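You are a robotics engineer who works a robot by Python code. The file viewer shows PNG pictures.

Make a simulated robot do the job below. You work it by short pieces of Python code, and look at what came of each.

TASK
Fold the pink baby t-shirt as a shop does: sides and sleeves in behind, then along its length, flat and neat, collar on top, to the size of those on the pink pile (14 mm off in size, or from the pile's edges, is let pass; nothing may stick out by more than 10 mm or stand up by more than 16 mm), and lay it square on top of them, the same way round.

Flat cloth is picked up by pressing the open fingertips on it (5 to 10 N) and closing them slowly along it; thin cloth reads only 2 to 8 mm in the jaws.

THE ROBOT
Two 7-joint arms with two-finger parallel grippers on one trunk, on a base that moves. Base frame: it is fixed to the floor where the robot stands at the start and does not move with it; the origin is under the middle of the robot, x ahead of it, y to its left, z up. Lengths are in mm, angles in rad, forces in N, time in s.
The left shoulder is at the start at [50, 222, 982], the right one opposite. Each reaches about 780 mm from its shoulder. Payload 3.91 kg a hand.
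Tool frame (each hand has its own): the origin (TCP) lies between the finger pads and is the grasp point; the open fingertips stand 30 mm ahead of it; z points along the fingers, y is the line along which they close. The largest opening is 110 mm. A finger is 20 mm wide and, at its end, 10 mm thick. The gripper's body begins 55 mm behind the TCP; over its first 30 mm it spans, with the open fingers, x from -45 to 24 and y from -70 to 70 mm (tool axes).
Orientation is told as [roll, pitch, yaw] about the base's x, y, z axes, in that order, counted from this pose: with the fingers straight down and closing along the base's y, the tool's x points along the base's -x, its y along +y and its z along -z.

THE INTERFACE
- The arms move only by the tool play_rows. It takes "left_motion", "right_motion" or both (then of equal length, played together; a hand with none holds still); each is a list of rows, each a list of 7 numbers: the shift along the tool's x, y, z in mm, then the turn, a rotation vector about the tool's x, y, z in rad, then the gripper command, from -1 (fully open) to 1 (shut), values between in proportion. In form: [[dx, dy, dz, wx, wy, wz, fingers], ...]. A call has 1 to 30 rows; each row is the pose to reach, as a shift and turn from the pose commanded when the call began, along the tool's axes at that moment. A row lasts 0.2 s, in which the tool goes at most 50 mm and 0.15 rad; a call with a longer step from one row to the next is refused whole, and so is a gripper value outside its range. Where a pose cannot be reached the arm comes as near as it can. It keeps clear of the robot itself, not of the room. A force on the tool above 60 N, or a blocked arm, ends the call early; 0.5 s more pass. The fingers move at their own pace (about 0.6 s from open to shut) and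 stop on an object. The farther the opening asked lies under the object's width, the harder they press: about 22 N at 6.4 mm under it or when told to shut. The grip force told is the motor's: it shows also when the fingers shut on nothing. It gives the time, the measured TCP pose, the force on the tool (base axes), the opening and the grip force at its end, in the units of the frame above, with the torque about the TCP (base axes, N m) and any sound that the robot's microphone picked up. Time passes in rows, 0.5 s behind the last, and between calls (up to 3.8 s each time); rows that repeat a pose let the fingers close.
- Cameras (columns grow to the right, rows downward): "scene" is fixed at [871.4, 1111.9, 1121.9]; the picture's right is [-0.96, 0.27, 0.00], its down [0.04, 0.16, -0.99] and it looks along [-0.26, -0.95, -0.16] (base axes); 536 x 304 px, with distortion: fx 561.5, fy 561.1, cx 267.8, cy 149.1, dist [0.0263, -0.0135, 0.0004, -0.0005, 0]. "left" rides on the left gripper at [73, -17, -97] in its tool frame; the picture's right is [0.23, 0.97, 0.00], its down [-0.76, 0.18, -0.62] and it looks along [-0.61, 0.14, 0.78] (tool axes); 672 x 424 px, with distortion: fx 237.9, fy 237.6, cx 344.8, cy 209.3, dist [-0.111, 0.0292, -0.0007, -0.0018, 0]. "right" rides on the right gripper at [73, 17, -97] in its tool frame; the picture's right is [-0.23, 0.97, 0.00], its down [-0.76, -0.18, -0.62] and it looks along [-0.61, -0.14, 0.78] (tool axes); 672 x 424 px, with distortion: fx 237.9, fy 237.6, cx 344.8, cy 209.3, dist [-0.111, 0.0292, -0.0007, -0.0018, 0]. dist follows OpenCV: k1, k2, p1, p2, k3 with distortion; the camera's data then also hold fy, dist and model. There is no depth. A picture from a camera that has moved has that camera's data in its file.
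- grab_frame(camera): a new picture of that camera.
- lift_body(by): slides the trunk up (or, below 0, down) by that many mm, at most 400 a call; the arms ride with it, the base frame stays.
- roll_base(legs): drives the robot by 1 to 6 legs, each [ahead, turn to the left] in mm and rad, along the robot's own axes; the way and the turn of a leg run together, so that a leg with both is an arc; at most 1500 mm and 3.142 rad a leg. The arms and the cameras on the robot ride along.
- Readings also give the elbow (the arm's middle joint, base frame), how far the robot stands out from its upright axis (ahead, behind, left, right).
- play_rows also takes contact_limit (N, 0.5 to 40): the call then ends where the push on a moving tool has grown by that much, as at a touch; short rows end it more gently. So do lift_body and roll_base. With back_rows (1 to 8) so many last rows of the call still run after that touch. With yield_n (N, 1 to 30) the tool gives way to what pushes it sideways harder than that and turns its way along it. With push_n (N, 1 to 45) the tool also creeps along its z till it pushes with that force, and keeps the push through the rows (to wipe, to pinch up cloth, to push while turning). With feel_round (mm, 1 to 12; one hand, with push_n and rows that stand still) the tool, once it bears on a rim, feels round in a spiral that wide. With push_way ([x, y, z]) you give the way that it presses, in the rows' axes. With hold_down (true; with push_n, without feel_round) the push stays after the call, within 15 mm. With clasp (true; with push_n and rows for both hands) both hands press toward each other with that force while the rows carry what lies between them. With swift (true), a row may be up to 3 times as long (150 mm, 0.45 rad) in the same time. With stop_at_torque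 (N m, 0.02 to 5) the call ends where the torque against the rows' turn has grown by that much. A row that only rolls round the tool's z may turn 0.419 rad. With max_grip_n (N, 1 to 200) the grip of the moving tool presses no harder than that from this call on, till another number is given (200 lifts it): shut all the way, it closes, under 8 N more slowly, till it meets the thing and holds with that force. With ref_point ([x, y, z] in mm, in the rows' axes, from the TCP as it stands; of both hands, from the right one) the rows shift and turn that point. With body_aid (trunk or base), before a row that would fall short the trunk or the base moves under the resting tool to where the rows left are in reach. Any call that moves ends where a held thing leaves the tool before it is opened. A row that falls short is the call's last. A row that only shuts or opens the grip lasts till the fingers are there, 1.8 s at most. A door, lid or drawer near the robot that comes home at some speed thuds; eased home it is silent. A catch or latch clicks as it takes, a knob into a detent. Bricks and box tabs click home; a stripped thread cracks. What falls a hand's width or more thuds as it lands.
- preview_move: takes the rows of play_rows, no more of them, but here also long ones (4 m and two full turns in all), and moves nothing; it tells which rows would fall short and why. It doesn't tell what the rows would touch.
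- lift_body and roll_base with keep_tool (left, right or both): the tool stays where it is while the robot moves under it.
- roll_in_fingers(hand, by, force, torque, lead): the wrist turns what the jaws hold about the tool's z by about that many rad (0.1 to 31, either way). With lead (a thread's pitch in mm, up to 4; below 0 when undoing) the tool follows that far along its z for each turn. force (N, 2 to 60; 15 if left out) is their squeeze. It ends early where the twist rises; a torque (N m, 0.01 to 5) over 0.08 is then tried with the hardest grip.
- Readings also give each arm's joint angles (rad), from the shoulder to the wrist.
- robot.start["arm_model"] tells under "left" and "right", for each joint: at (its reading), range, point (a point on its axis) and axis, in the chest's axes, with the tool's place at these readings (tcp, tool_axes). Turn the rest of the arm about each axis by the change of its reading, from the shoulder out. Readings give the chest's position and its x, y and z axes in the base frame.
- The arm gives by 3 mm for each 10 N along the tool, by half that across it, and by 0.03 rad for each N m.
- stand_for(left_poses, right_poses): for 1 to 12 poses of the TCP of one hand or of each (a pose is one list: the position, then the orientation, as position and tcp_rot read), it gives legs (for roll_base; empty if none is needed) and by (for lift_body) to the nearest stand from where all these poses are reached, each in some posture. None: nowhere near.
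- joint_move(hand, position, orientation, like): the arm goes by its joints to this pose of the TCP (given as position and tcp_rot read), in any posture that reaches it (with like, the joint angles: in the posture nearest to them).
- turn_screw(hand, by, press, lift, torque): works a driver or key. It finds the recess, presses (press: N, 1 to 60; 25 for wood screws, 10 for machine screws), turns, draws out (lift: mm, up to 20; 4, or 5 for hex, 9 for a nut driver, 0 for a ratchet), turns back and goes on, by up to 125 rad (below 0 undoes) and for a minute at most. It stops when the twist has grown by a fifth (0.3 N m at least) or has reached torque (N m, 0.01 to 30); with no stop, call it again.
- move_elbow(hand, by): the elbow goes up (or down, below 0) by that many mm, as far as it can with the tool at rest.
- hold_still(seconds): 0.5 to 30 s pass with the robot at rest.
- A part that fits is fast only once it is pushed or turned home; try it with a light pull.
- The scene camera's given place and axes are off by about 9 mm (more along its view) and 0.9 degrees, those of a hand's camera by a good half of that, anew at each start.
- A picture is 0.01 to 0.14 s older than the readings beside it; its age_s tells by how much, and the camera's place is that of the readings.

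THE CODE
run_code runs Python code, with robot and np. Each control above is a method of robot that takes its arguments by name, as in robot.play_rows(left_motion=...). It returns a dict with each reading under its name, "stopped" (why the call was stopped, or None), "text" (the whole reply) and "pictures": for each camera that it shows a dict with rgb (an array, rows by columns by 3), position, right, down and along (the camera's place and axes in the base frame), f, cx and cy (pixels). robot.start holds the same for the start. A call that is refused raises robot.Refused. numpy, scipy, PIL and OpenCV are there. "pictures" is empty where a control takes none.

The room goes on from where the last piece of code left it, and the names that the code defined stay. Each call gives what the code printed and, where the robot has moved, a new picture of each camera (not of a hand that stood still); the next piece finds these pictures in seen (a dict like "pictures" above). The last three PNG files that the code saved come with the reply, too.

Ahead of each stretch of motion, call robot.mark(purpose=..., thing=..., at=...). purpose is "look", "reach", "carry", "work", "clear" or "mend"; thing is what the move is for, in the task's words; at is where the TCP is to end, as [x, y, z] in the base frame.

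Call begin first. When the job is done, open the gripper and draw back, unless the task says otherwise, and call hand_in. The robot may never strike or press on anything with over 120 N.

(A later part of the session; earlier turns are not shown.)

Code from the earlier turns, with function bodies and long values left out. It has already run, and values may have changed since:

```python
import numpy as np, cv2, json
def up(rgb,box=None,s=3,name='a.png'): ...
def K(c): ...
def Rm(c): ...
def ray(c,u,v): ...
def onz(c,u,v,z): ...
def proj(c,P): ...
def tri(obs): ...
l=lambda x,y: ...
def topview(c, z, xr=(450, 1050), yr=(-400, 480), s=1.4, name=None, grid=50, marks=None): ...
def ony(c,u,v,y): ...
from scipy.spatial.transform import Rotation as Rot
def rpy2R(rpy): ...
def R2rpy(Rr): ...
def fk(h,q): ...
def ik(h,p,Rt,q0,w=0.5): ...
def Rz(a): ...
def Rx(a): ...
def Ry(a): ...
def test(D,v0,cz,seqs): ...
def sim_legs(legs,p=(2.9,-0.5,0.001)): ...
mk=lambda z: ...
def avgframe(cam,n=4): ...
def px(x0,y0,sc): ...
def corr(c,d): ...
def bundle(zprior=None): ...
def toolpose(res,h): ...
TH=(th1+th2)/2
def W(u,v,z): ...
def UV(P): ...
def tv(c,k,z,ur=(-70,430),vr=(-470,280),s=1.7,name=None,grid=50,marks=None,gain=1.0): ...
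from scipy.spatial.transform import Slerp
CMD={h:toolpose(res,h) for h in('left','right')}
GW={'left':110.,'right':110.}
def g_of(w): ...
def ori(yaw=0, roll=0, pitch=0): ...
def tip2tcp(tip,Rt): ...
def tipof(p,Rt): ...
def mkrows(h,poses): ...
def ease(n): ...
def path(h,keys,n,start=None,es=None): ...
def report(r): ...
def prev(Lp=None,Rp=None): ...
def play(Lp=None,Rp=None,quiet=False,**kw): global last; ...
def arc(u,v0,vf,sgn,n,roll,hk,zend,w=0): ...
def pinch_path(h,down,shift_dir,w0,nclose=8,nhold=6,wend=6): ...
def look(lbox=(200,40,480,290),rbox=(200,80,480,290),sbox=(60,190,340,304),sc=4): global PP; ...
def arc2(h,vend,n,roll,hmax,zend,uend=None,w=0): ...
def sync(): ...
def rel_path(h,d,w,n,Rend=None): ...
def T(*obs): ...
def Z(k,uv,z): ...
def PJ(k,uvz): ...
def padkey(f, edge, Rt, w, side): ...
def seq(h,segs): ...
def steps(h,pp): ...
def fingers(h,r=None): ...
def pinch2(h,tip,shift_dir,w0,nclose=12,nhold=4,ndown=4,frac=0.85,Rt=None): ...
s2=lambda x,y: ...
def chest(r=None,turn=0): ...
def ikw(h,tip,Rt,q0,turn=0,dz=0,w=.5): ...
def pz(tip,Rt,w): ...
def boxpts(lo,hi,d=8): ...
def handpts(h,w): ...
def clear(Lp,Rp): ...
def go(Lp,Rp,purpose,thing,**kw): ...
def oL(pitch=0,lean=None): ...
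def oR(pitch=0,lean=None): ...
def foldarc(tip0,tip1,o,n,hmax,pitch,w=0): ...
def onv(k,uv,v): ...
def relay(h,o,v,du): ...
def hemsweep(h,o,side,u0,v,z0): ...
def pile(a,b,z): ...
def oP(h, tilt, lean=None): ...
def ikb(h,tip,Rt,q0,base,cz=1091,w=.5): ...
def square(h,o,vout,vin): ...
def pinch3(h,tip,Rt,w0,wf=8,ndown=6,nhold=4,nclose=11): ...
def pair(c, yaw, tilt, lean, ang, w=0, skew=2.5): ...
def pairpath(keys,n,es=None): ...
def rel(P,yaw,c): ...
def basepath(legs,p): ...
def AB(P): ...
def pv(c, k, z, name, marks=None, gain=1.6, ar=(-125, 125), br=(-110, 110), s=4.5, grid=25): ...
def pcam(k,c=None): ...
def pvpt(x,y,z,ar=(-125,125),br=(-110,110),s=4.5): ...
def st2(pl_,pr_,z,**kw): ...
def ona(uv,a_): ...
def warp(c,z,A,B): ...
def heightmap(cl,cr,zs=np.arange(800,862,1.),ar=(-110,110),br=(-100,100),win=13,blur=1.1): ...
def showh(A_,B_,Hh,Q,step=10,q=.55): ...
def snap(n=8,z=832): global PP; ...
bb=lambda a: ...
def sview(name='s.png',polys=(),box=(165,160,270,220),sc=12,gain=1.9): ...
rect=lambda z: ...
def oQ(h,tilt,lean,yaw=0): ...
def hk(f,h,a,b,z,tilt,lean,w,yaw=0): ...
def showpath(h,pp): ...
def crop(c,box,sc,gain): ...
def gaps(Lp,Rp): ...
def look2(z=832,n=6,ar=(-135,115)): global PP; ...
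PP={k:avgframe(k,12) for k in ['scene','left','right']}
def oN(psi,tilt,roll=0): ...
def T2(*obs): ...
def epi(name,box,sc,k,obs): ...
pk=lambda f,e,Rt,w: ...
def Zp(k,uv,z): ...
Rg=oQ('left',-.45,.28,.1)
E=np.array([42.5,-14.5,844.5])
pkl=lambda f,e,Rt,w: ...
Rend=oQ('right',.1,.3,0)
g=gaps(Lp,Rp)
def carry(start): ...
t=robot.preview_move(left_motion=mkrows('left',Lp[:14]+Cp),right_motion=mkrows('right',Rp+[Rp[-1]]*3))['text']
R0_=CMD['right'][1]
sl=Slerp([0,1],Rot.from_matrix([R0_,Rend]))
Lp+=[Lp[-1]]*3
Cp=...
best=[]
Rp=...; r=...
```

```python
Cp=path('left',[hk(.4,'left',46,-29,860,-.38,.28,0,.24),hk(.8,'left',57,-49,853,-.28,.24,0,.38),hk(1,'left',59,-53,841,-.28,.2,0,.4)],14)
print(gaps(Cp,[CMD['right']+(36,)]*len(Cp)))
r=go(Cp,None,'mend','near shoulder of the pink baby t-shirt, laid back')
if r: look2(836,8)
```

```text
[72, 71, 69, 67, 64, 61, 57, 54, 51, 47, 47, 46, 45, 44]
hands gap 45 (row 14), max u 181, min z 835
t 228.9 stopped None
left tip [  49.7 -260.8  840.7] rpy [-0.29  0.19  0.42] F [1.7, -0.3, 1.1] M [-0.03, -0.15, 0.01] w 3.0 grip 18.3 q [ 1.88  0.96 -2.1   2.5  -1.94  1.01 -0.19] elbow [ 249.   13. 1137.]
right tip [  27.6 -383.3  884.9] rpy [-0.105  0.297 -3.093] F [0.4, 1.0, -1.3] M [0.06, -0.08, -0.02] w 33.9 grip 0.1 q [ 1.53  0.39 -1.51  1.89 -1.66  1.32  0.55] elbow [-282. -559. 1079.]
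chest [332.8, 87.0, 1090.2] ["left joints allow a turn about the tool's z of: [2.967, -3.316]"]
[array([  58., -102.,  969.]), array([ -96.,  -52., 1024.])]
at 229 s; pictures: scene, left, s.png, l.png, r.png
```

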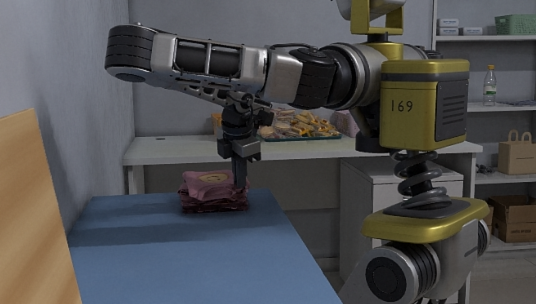

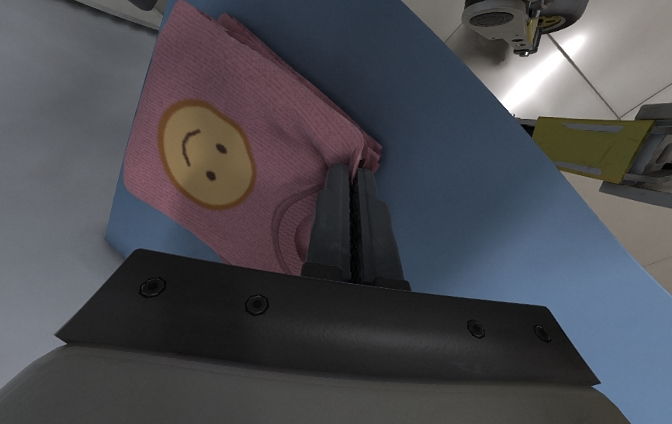

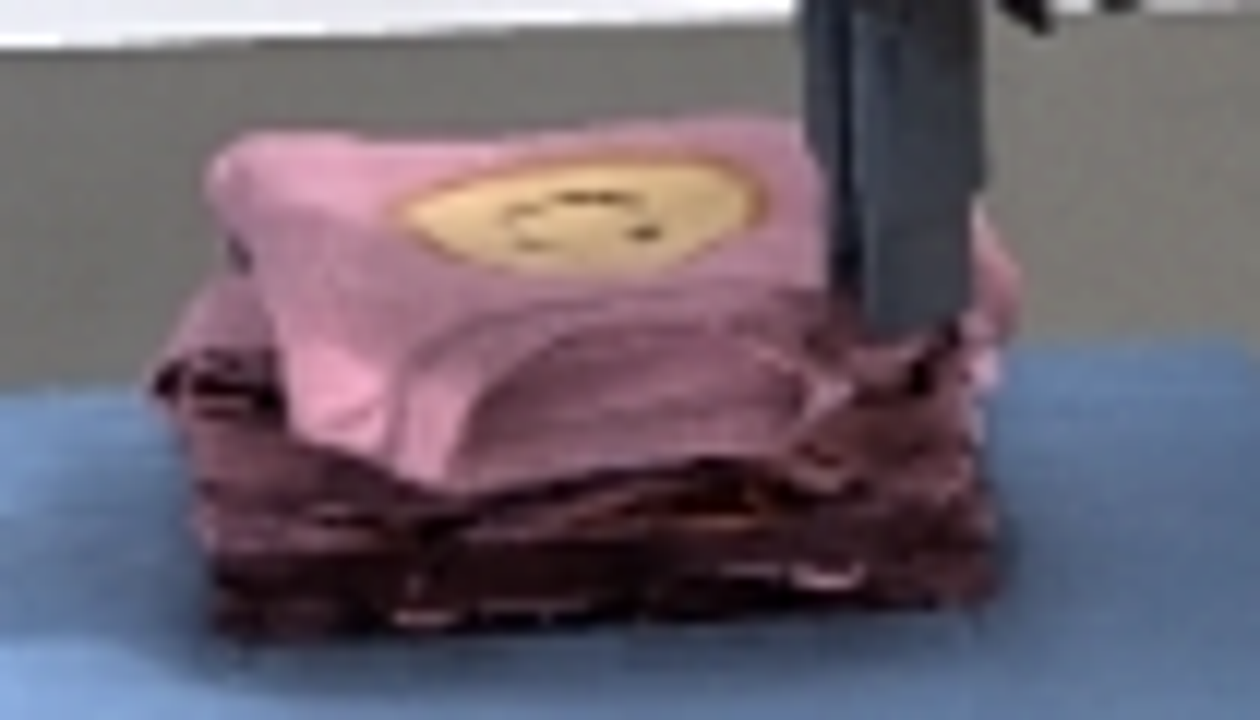

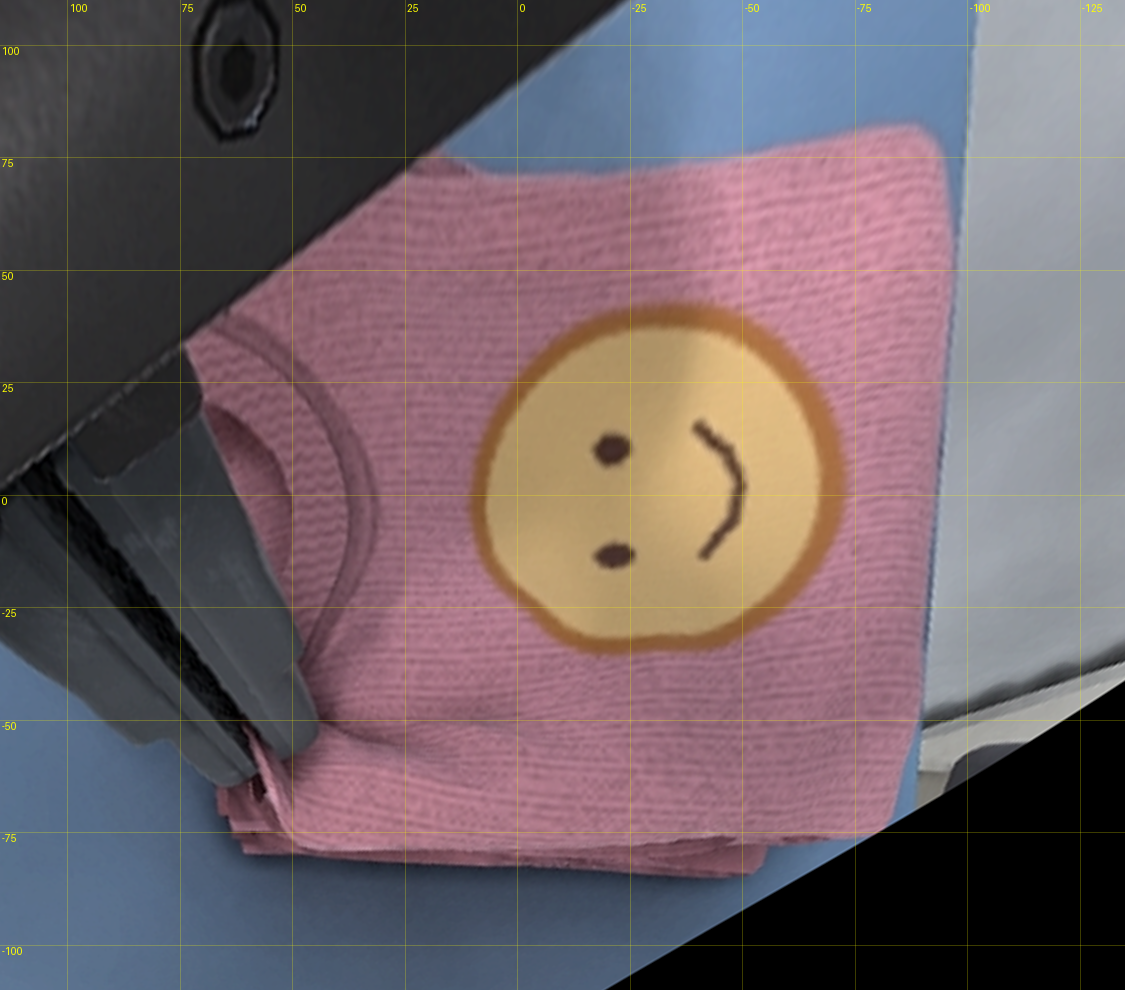

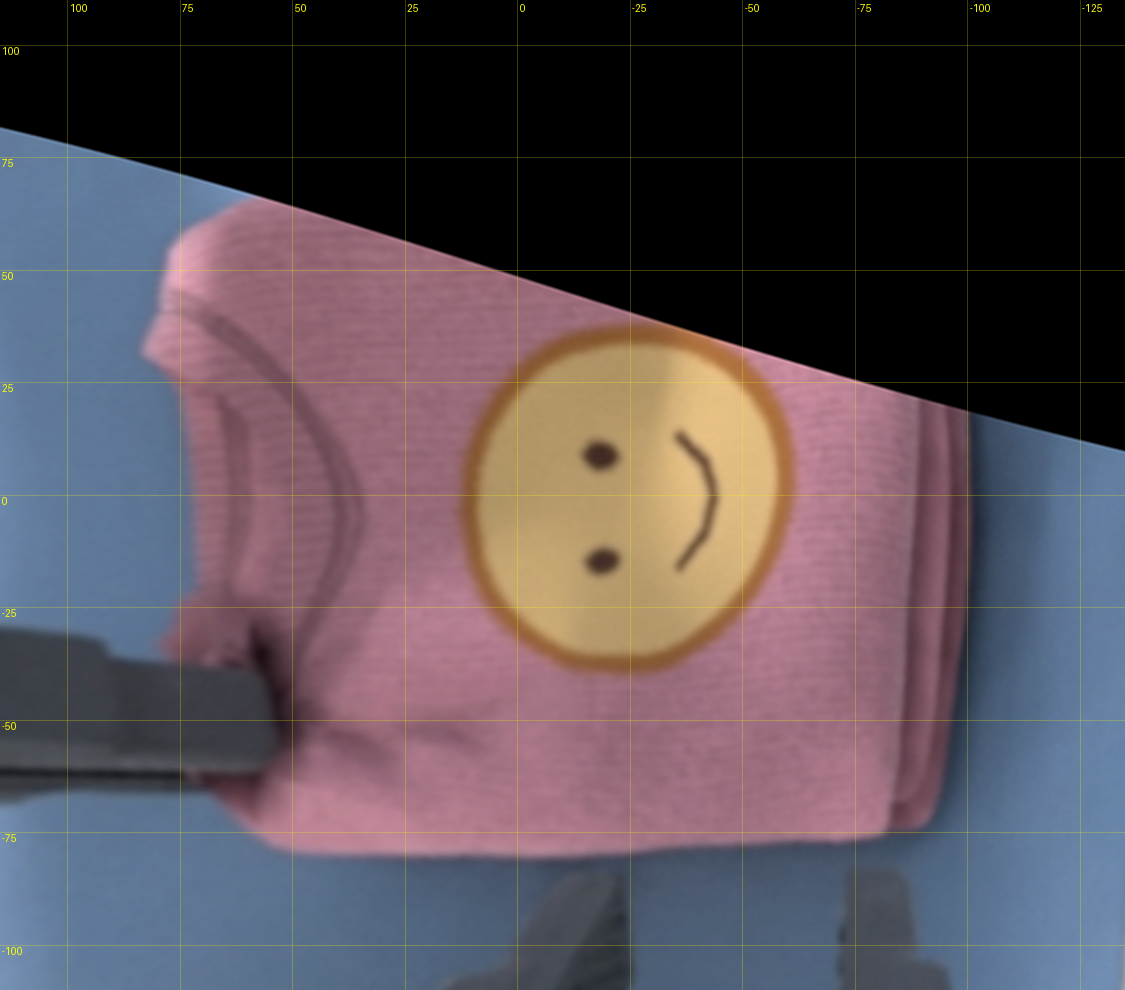

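```python
GW['left']=4
Rc=CMD['left'][1];yv=Rz(-TH)@Rc[:,1];Eu=AB(tipof(*CMD['left'])-1.5*yv);print(Eu)
pku=lambda f,e,Rt,w: padkey(f,pile(*e),Rt,w,-1)
Lp=seq('left',[([pku(1,Eu+[2,-1,0],oQ('left',-.24,.2,.4),26)],5),
   ([pku(.22,Eu+[5,-1,24],oQ('left',-.2,.22,.38),28),hk(.55,'left',78,-10,882,-.28,.2,26,.1),hk(1,'left',94,56,866,-.42,.1,22,-.3)],15)])
Rp=seq('right',[([hk(1,'right',-62,-74,885,.1,.3,34)],5),([hk(1,'right',-58,22,868,.12,.15,20)],15)])
g=gaps(Lp,Rp);print(g);showpath('L',Lp[2:10:2])
r=go(Lp,Rp,'mend','far shoulder of the pink baby t-shirt') if min(g)>=10 else None
if r: look2(830,8);P13=PP
```

```text
[ 57.7 -52.4 841.4]
[45, 47, 49, 51, 51, 52, 52, 53, 50, 48, 49, 51, 55, 61, 67, 73, 77, 81, 84, 84]
L w 18 a 72..87 b -73..-51 z 832 | a 47..62 b -62..-40 z 840
L w 26 a 80..95 b -76..-54 z 831 | a 47..63 b -63..-40 z 840
L w 26 a 81..96 b -76..-54 z 837 | a 48..64 b -63..-41 z 846
L w 28 a 84..100 b -76..-54 z 852 | a 50..65 b -63..-41 z 860
hands gap 46 (row 1), max u 247, min z 830
t 233.2 stopped None
left tip [ 156.1 -217.   866.2] rpy [-0.421  0.096 -0.263] F [-2.6, 0.2, -1.2] M [-0.39, -0.41, 0.3] w 23.4 grip 0.1 q [ 1.96  1.46 -2.08  2.28 -1.45  1.05 -1.74] elbow [ 214.  151. 1102.]
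right tip [ 133.6 -371.   867.9] rpy [-0.122  0.154 -3.087] F [-0.9, 0.4, -1.3] M [-0.09, -0.12, -0.27] w 21.9 grip 0.0 q [ 1.52 -0.05 -1.53  1.21 -1.56  1.41  0.3 ] elbow [-174. -487. 1078.]
chest [332.8, 87.1, 1091.2] ["left joints allow a turn about the tool's z of: [1.222, -4.712]", "right joints allow a turn about the tool's z of: [2.618, -3.316]"]
[array([143.,  12., 986.]), array([ -94.,   74., 1000.])]
at 233 s; pictures: scene, right, left, s.png, l.png, r.png
```

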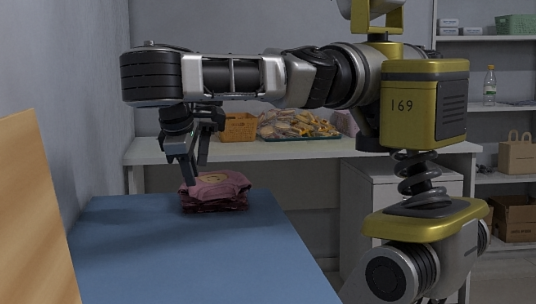

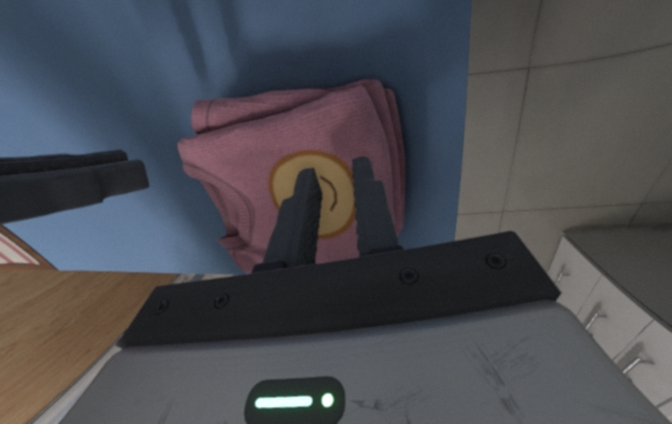

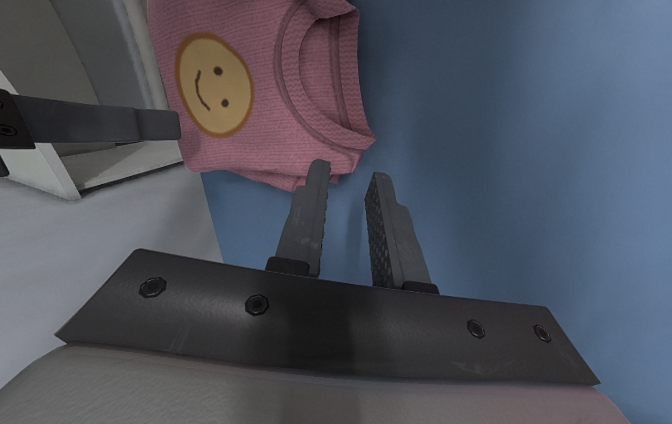

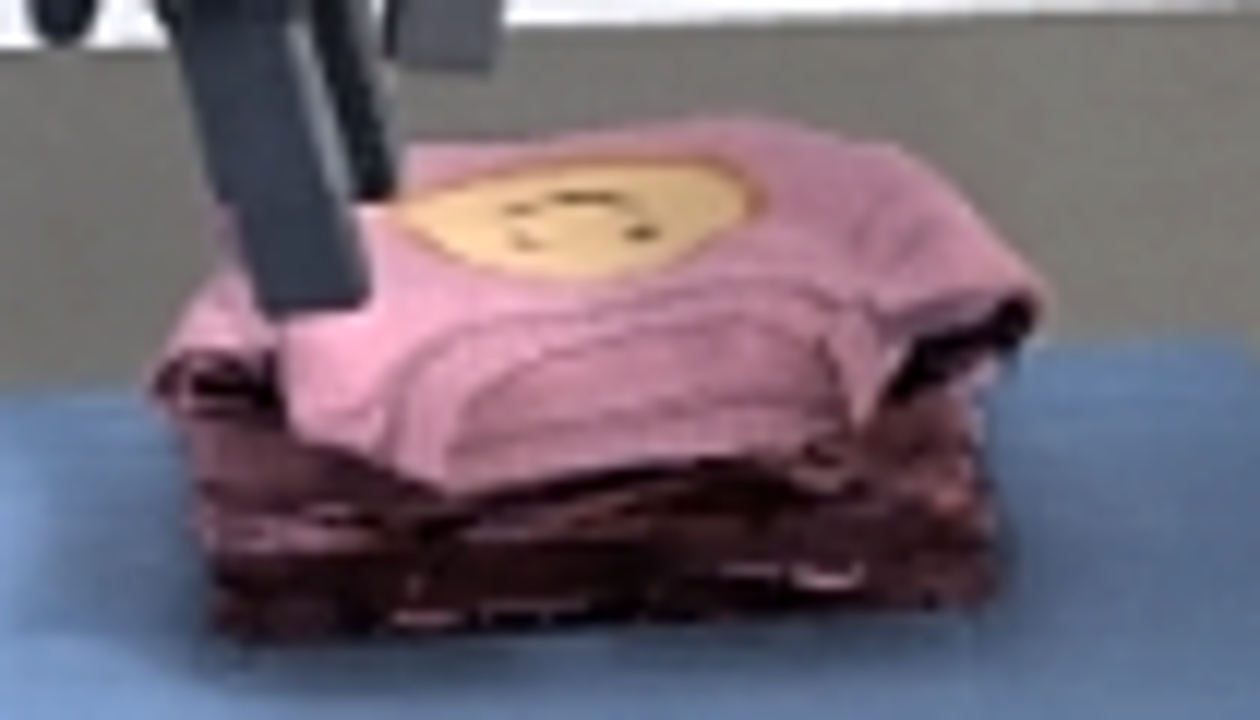

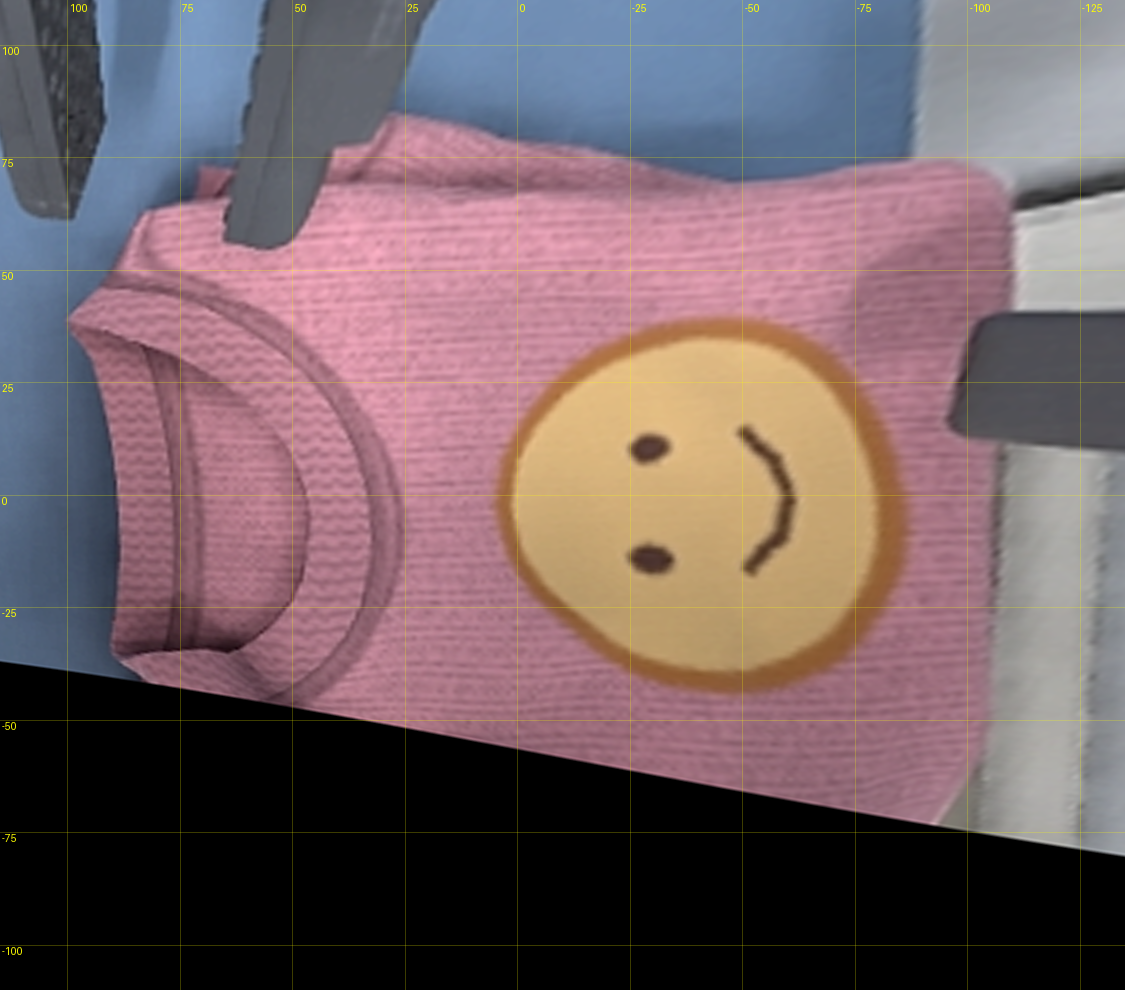

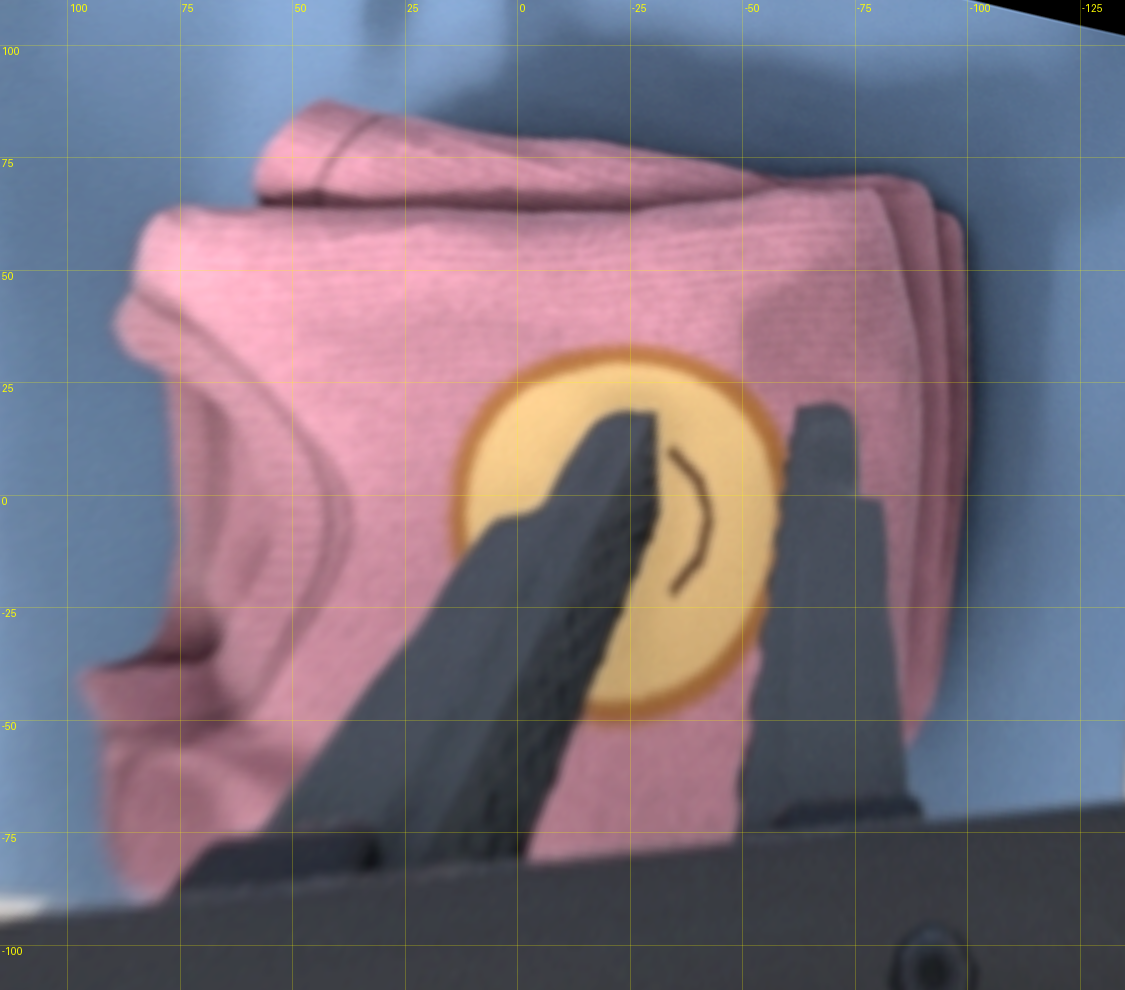

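```python
ps=px(165,160,12);AR=(-135,115)
def LP(x,y,z,k='left'): return proj(pcam(k),pvpt(x,y,z,ar=AR))[0]
for nm,l_,s_ in (('far corner',(143,213),(297,440)),('far stitch',(107,277),(390,465)),('far collar pt',(68,322),(447,493)),('near collar pt',(112,655),(862,425)),('eye far',(649,448),(523,243)),('eye near',(650,559),(641,233)),('neck low',(402,540),(660,292)),('pile far corner',(200,166),(196,480))):
    print(nm,T2(('left',LP(*l_,830)),('scene',ps(*s_))))
for nm,l_,r_ in (('far corner',(143,213),(150,222)),('hem stitch',(390,118),(378,116)),('neck low',(402,540),(353,545)),('smile far',(742,430),(673,450)),('smile near',(750,571),(675,595)),('face far',(715,318),(625,345)),('near collar pt',(112,655),(82,675)),('stitch far',(200,288),(165,310))):
    print(nm,*[np.round(x,1).tolist() for x in st2(l_,r_,830,ar=AR)])
print('near corner',T2(('right',LP(125,890,830,'right')),('scene',ps(1035,305))))
A_,B_,Hh,Q=heightmap(pcam('left'),pcam('right'),win=17);showh(A_,B_,Hh,Q,q=.5)
up(np.clip(PP['left']['rgb']*2.1,0,255),(260,60,400,200),8,'l.png')
```

```text
far corner ([81.3, 64.5, 825.3], [[-0.1, 0.4], [0.1, 0.0]])
far stitch ([88.6, 49.5, 821.6], [[0.3, -1.2], [-0.4, -0.1]])
far collar pt ([96.5, 39.9, 817.4], [[0.2, -0.9], [-0.3, -0.0]])
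near collar pt ([87.4, -38.5, 822.1], [[-0.0, -1.0], [-0.2, 0.1]])
eye far ([-21.4, 10.7, 837.1], [[0.0, 0.2], [0.1, 0.0]])
eye near ([-20.9, -12.8, 837.7], [[0.0, 0.1], [0.0, -0.0]])
neck low ([31.1, -9.2, 837.2], [[-0.0, -0.4], [-0.1, 0.0]])
pile far corner ([62.5, 81.0, 813.8], [[-0.5, 1.7], [0.6, 0.3]])
far corner [82.8, 61.7, 829.4] [[-0.3, -1.6], [-1.1, -1.1]]
hem stitch [29.6, 83.6, 831.6] [[0.1, 0.6], [0.6, 0.6]]
neck low [31.2, -8.4, 837.0] [[0.5, 1.0], [0.3, 0.7]]
smile far [-37.9, 14.0, 839.8] [[-0.2, -0.4], [-0.2, -0.4]]
smile near [-38.7, -15.5, 840.7] [[-0.6, -0.7], [-0.3, -0.7]]
face far [-29.0, 36.8, 842.6] [[-0.3, -0.5], [-0.3, -0.5]]
near collar pt [91.3, -35.4, 834.7] [[-0.8, -2.5], [-0.5, -1.1]]
stitch far [72.9, 43.5, 835.8] [[-0.5, -1.9], [-1.1, -1.2]]
near corner ([74.7, -75.6, 840.8], [[-0.0, -1.3], [0.4, -0.4]])
  b\a  110  100   90   80   70   60   50   40   30   20   10    0  -10  -20  -30  -40  -50  -60  -70  -80  -90 -100
  100    .   38    9   47   18   12   39   11   32   31   52    2   27   36   23    .    .    .    0    1    4    .
   90   43   16    9    .   28    .    .    .    .   31   31   31   30   31   31   34    .    .    .    .    .    .
   80   43    .   10    .    .    .    .    .   37   38   31    0    0   27    6   25   25    .    .    .    .    .
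   70    .   60    .   32   33    .   42   42   42   41   40   57   53    1    6    8    .   32   37    .    .    .
   60    .    .   28   28   33   53    9   42   42   41   40   40   39   39   46   44   49   32   31    .    .    .
   50    .    .    .    .    .   16    .   46   46   45   45   46   25   48   48    .   45   45   44    .    .    .
   40   26    .    .    .   37   38   39    .   43   42   42   42   42   44   44   44   44   44    .    .    .    .
   30    .    .    .   34    4   24   39   39   41   41   39   39   39   43   43   43   43   43    .    .    .    .
   20   19   23   20   34   34   25   47   38   38    .   38   38   39    .    .    .   42    .   17   34    .    .
   10    .    0   21   34   24   25   26   37   37   37   37   37    .    .    .    .   41   42    .   35    .    .
    0   15    0   21   10   24   49   25   37   37   37   37   19    .    6    6   41   41   43   44   47    .   34
  -10    .   12   21   11    4    4   25   24    2    .    .    .    .    6    7   41   41   44   45   33   34   34
  -20    .    .   21    2    3    3   24   40   40    .    .    .    .    .    .   40   45   44   57   58   58   34
  -30    9   10    3    3    3   36   23   41   15   15    .    2    .    .    .   45   46    .   57   57   57   34
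  -40    .    .    .    .    .   36    .    .   15   15    2    1    .    .   47   45   45    .    .   43    .   34
  -50    .    .    .    .    .    .    .    .   14    .    .    .    .    .    .    .    .    .    .    .    .    .
  -60    .    .    .    .    .    .    .    .    .    .    .    .    .    .    .    .    .    .    .    .    .    .
  -70    .    .    .    .    .    .    .    .    .    .    .    .    .    .    .    .    .    .    .    .    .    .
  -80    .    .    .    .    .    .    .    .    .    .    .    .    .    .    .    .    .    .    .    .    .    .
  -90    .    .    .    .    .    .    .    .    .    .    .    .    .    .    .    .    .    .    .    .    .    .
at 233 s; pictures: l.png
```

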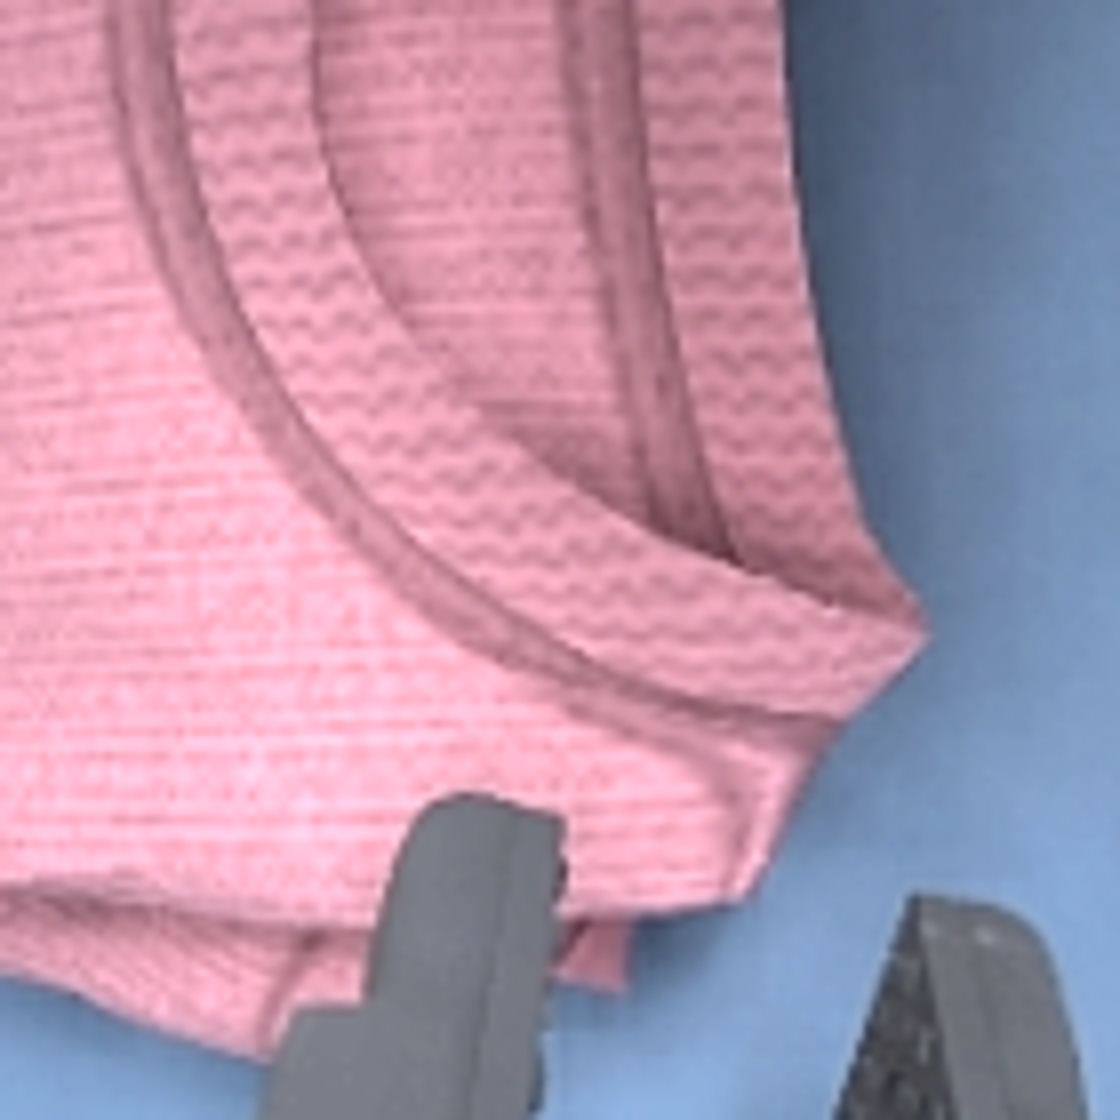

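```python
Rg=oQ('left',-.55,.04,-.42)
Lp=seq('left',[([pkl(.5,(94,60.5,830),oQ('left',-.5,.06,-.38),44),pkl(.82,(88.5,58.5,816),Rg,47),pkl(1,(82.5,55.8,814.5),Rg,47)],10),
  ([pkl(.4,(78.5,53.8,827),Rg,40),pkl(.75,(74.5,52,830.5),Rg,17),pkl(1,(70,50,834),Rg,5)],10)])
Lp+=[(Lp[-1][0],Rg,0)]*4
Rp=seq('right',[([hk(1,'right',-46,14,858,0,.1,22)],len(Lp))])
g=gaps(Lp,Rp);print(g);showpath('L',Lp[3:20:2])
r=go(Lp,Rp,'mend','far shoulder of the pink baby t-shirt') if min(g)>=10 else None
if r: look2(834,8);P14=PP
```

```text
[83, 81, 78, 75, 73, 73, 72, 68, 65, 63, 61, 58, 55, 53, 53, 55, 55, 54, 53, 52, 51, 51, 51, 50]
L w 37 a 92..108 b 51..72 z 834 | a 52..68 b 36..58 z 855
L w 45 a 87..104 b 51..72 z 817 | a 43..59 b 32..54 z 845
L w 47 a 82..98 b 48..70 z 810 | a 38..54 b 29..50 z 839
L w 47 a 78..94 b 47..68 z 809 | a 34..50 b 27..48 z 839
L w 45 a 77..93 b 46..68 z 814 | a 34..50 b 27..48 z 843
L w 41 a 75..91 b 45..66 z 821 | a 35..51 b 27..49 z 848
L w 24 a 72..88 b 44..65 z 824 | a 46..62 b 32..54 z 841
L w 10 a 68..84 b 42..63 z 827 | a 52..68 b 35..56 z 837
L w 5 a 66..82 b 41..62 z 828 | a 54..70 b 36..57 z 836
hands gap 51 (row 24), max u 252, min z 806
t 238.1 stopped None
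left tip [ 151.  -243.5  835.4] rpy [-0.552  0.035 -0.362] F [1.0, 0.1, 2.1] M [-0.11, -0.15, 0.04] w 6.1 grip 6.3 q [ 1.83  1.42 -2.11  2.25 -1.53  0.79 -1.87] elbow [ 220.  140. 1097.]
right tip [ 125.  -359.8  857.7] rpy [ 0.     0.103 -3.067] F [0.5, 0.6, 0.6] M [-0.03, -0.12, -0.08] w 21.9 grip 0.0 q [ 1.55 -0.1  -1.6   1.25 -1.62  1.45  0.4 ] elbow [-162. -475. 1085.]
chest [332.7, 87.0, 1091.2] ["left joints allow a turn about the tool's z of: [1.047, -4.887]", "right joints allow a turn about the tool's z of: [2.618, -3.316]"]
[array([138.,  10., 946.]), array([-66.,  73., 990.])]
at 238 s; pictures: scene, right, left, s.png, l.png, r.png
```

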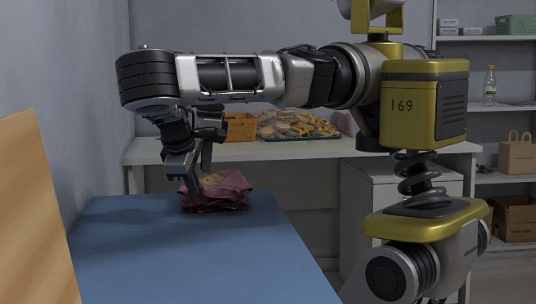

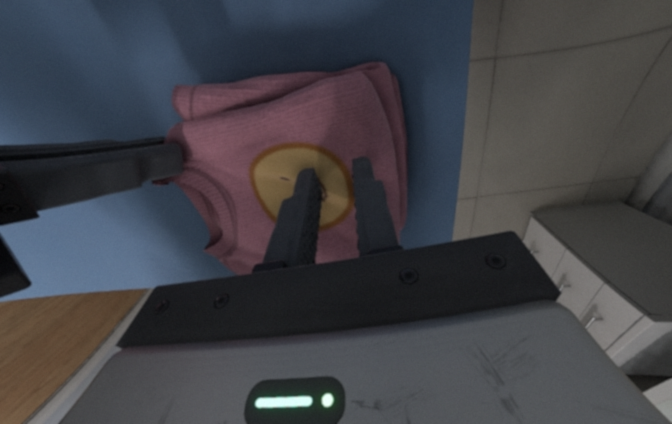

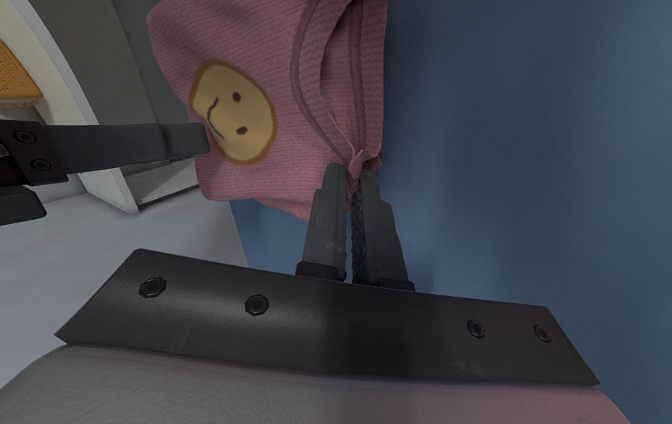

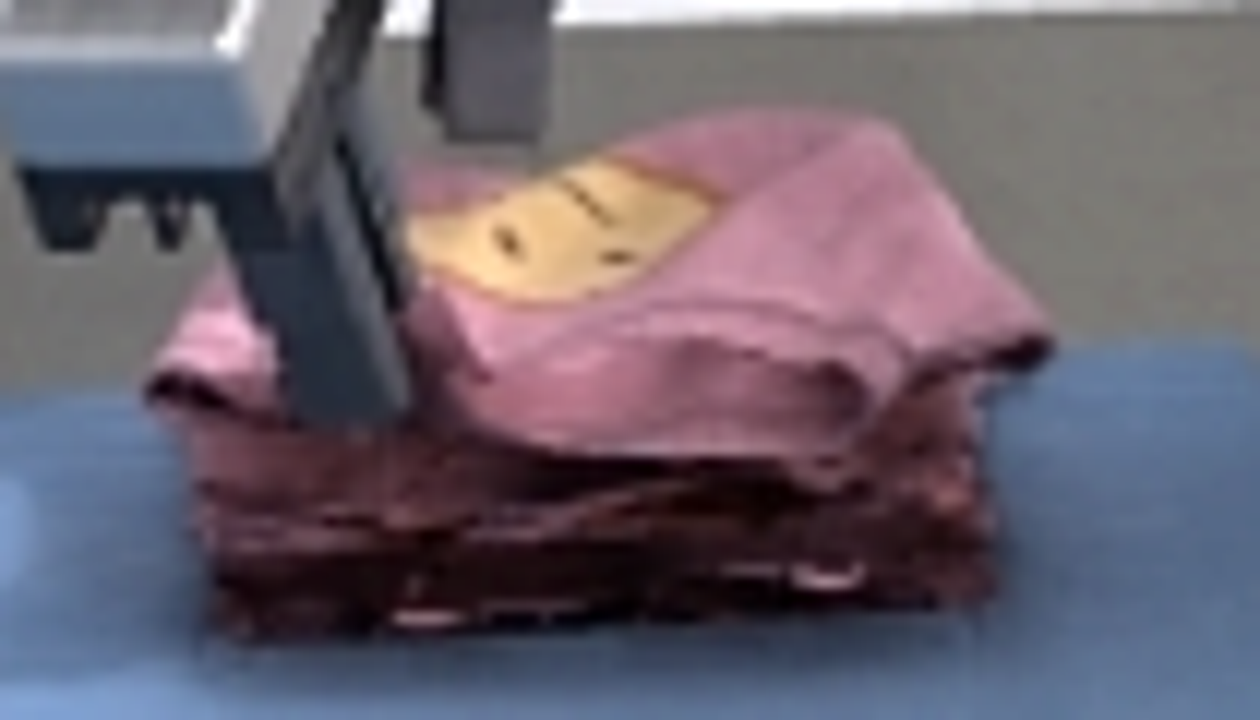

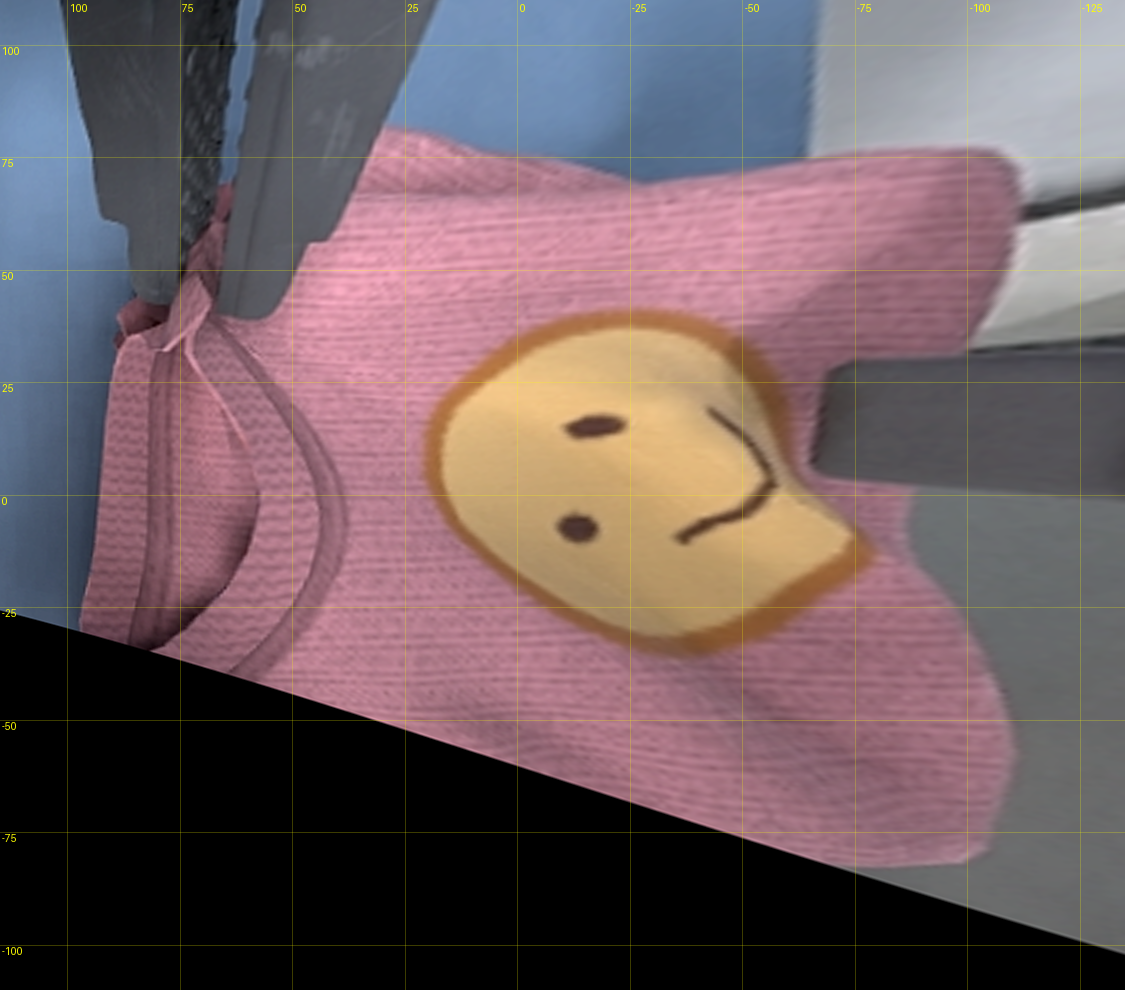

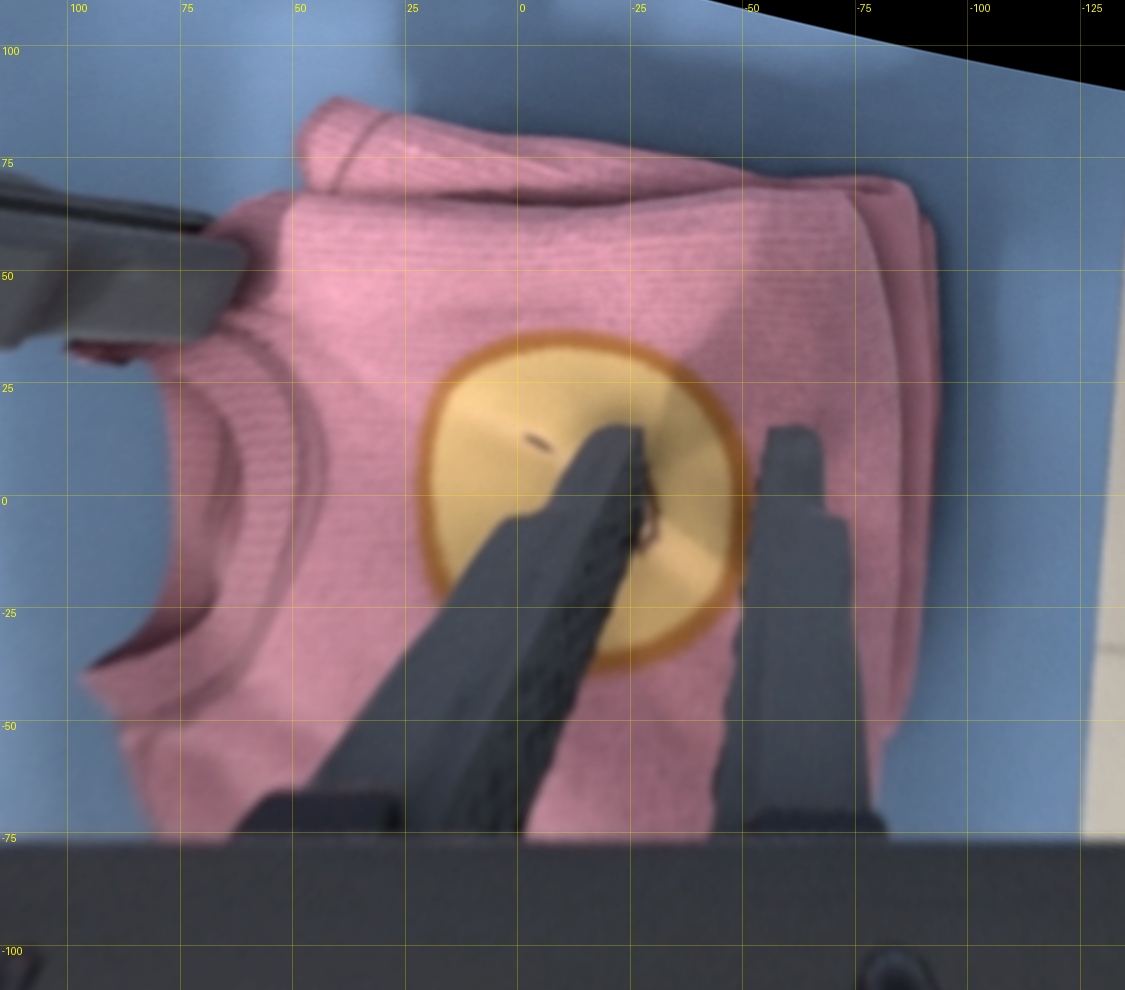

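```python
t0=AB(tipof(*CMD['left']));print(t0)
Lp=seq('left',[([hk(1,'left',t0[0]-2,t0[1]+2,843,-.55,.04,0,-.42)],5),([hk(.75,'left',t0[0]-13,t0[1]+15,844,-.55,.04,0,-.48),hk(1,'left',t0[0]-15,t0[1]+17,841,-.55,.04,0,-.5)],10)])
Rp=seq('right',[([hk(1,'right',-44,13,834,0,.06,22)],5),([hk(1,'right',-59,18,834,0,.06,22,-.08)],10)])
g=gaps(Lp,Rp);print(g)
r=go(Lp,Rp,'mend','collar half of the pink baby t-shirt, drawn square') if min(g)>=10 else None
if r: look2(834,8);P15=PP
```

```text
[ 68.1  49.1 835.3]
[50, 49, 48, 47, 47, 47, 47, 48, 49, 49, 50, 51, 52, 52, 52]
hands gap 48 (row 5), max u 280, min z 828
t 241.5 stopped None
left tip [ 168.9 -257.4  840.9] rpy [-0.552  0.03  -0.442] F [-2.5, 1.8, -0.3] M [-0.42, -0.33, 0.29] w 4.5 grip 22.4 q [ 1.82  1.35 -2.07  2.13 -1.38  0.83 -2.06] elbow [ 227.  123. 1101.]
right tip [ 129.1 -372.3  834.2] rpy [-0.004  0.061  3.141] F [-1.0, 1.4, 1.0] M [-0.07, -0.19, -0.11] w 21.9 grip 0.1 q [ 1.52 -0.13 -1.63  1.14 -1.62  1.45  0.4 ] elbow [-156. -466. 1074.]
chest [332.7, 87.1, 1091.2] ["left joints allow a turn about the tool's z of: [0.873, -5.061]", "right joints allow a turn about the tool's z of: [2.618, -3.316]"]
[array([126.,  32., 951.]), array([-84.,  80., 964.])]
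at 242 s; pictures: scene, right, left, s.png, l.png, r.png
```

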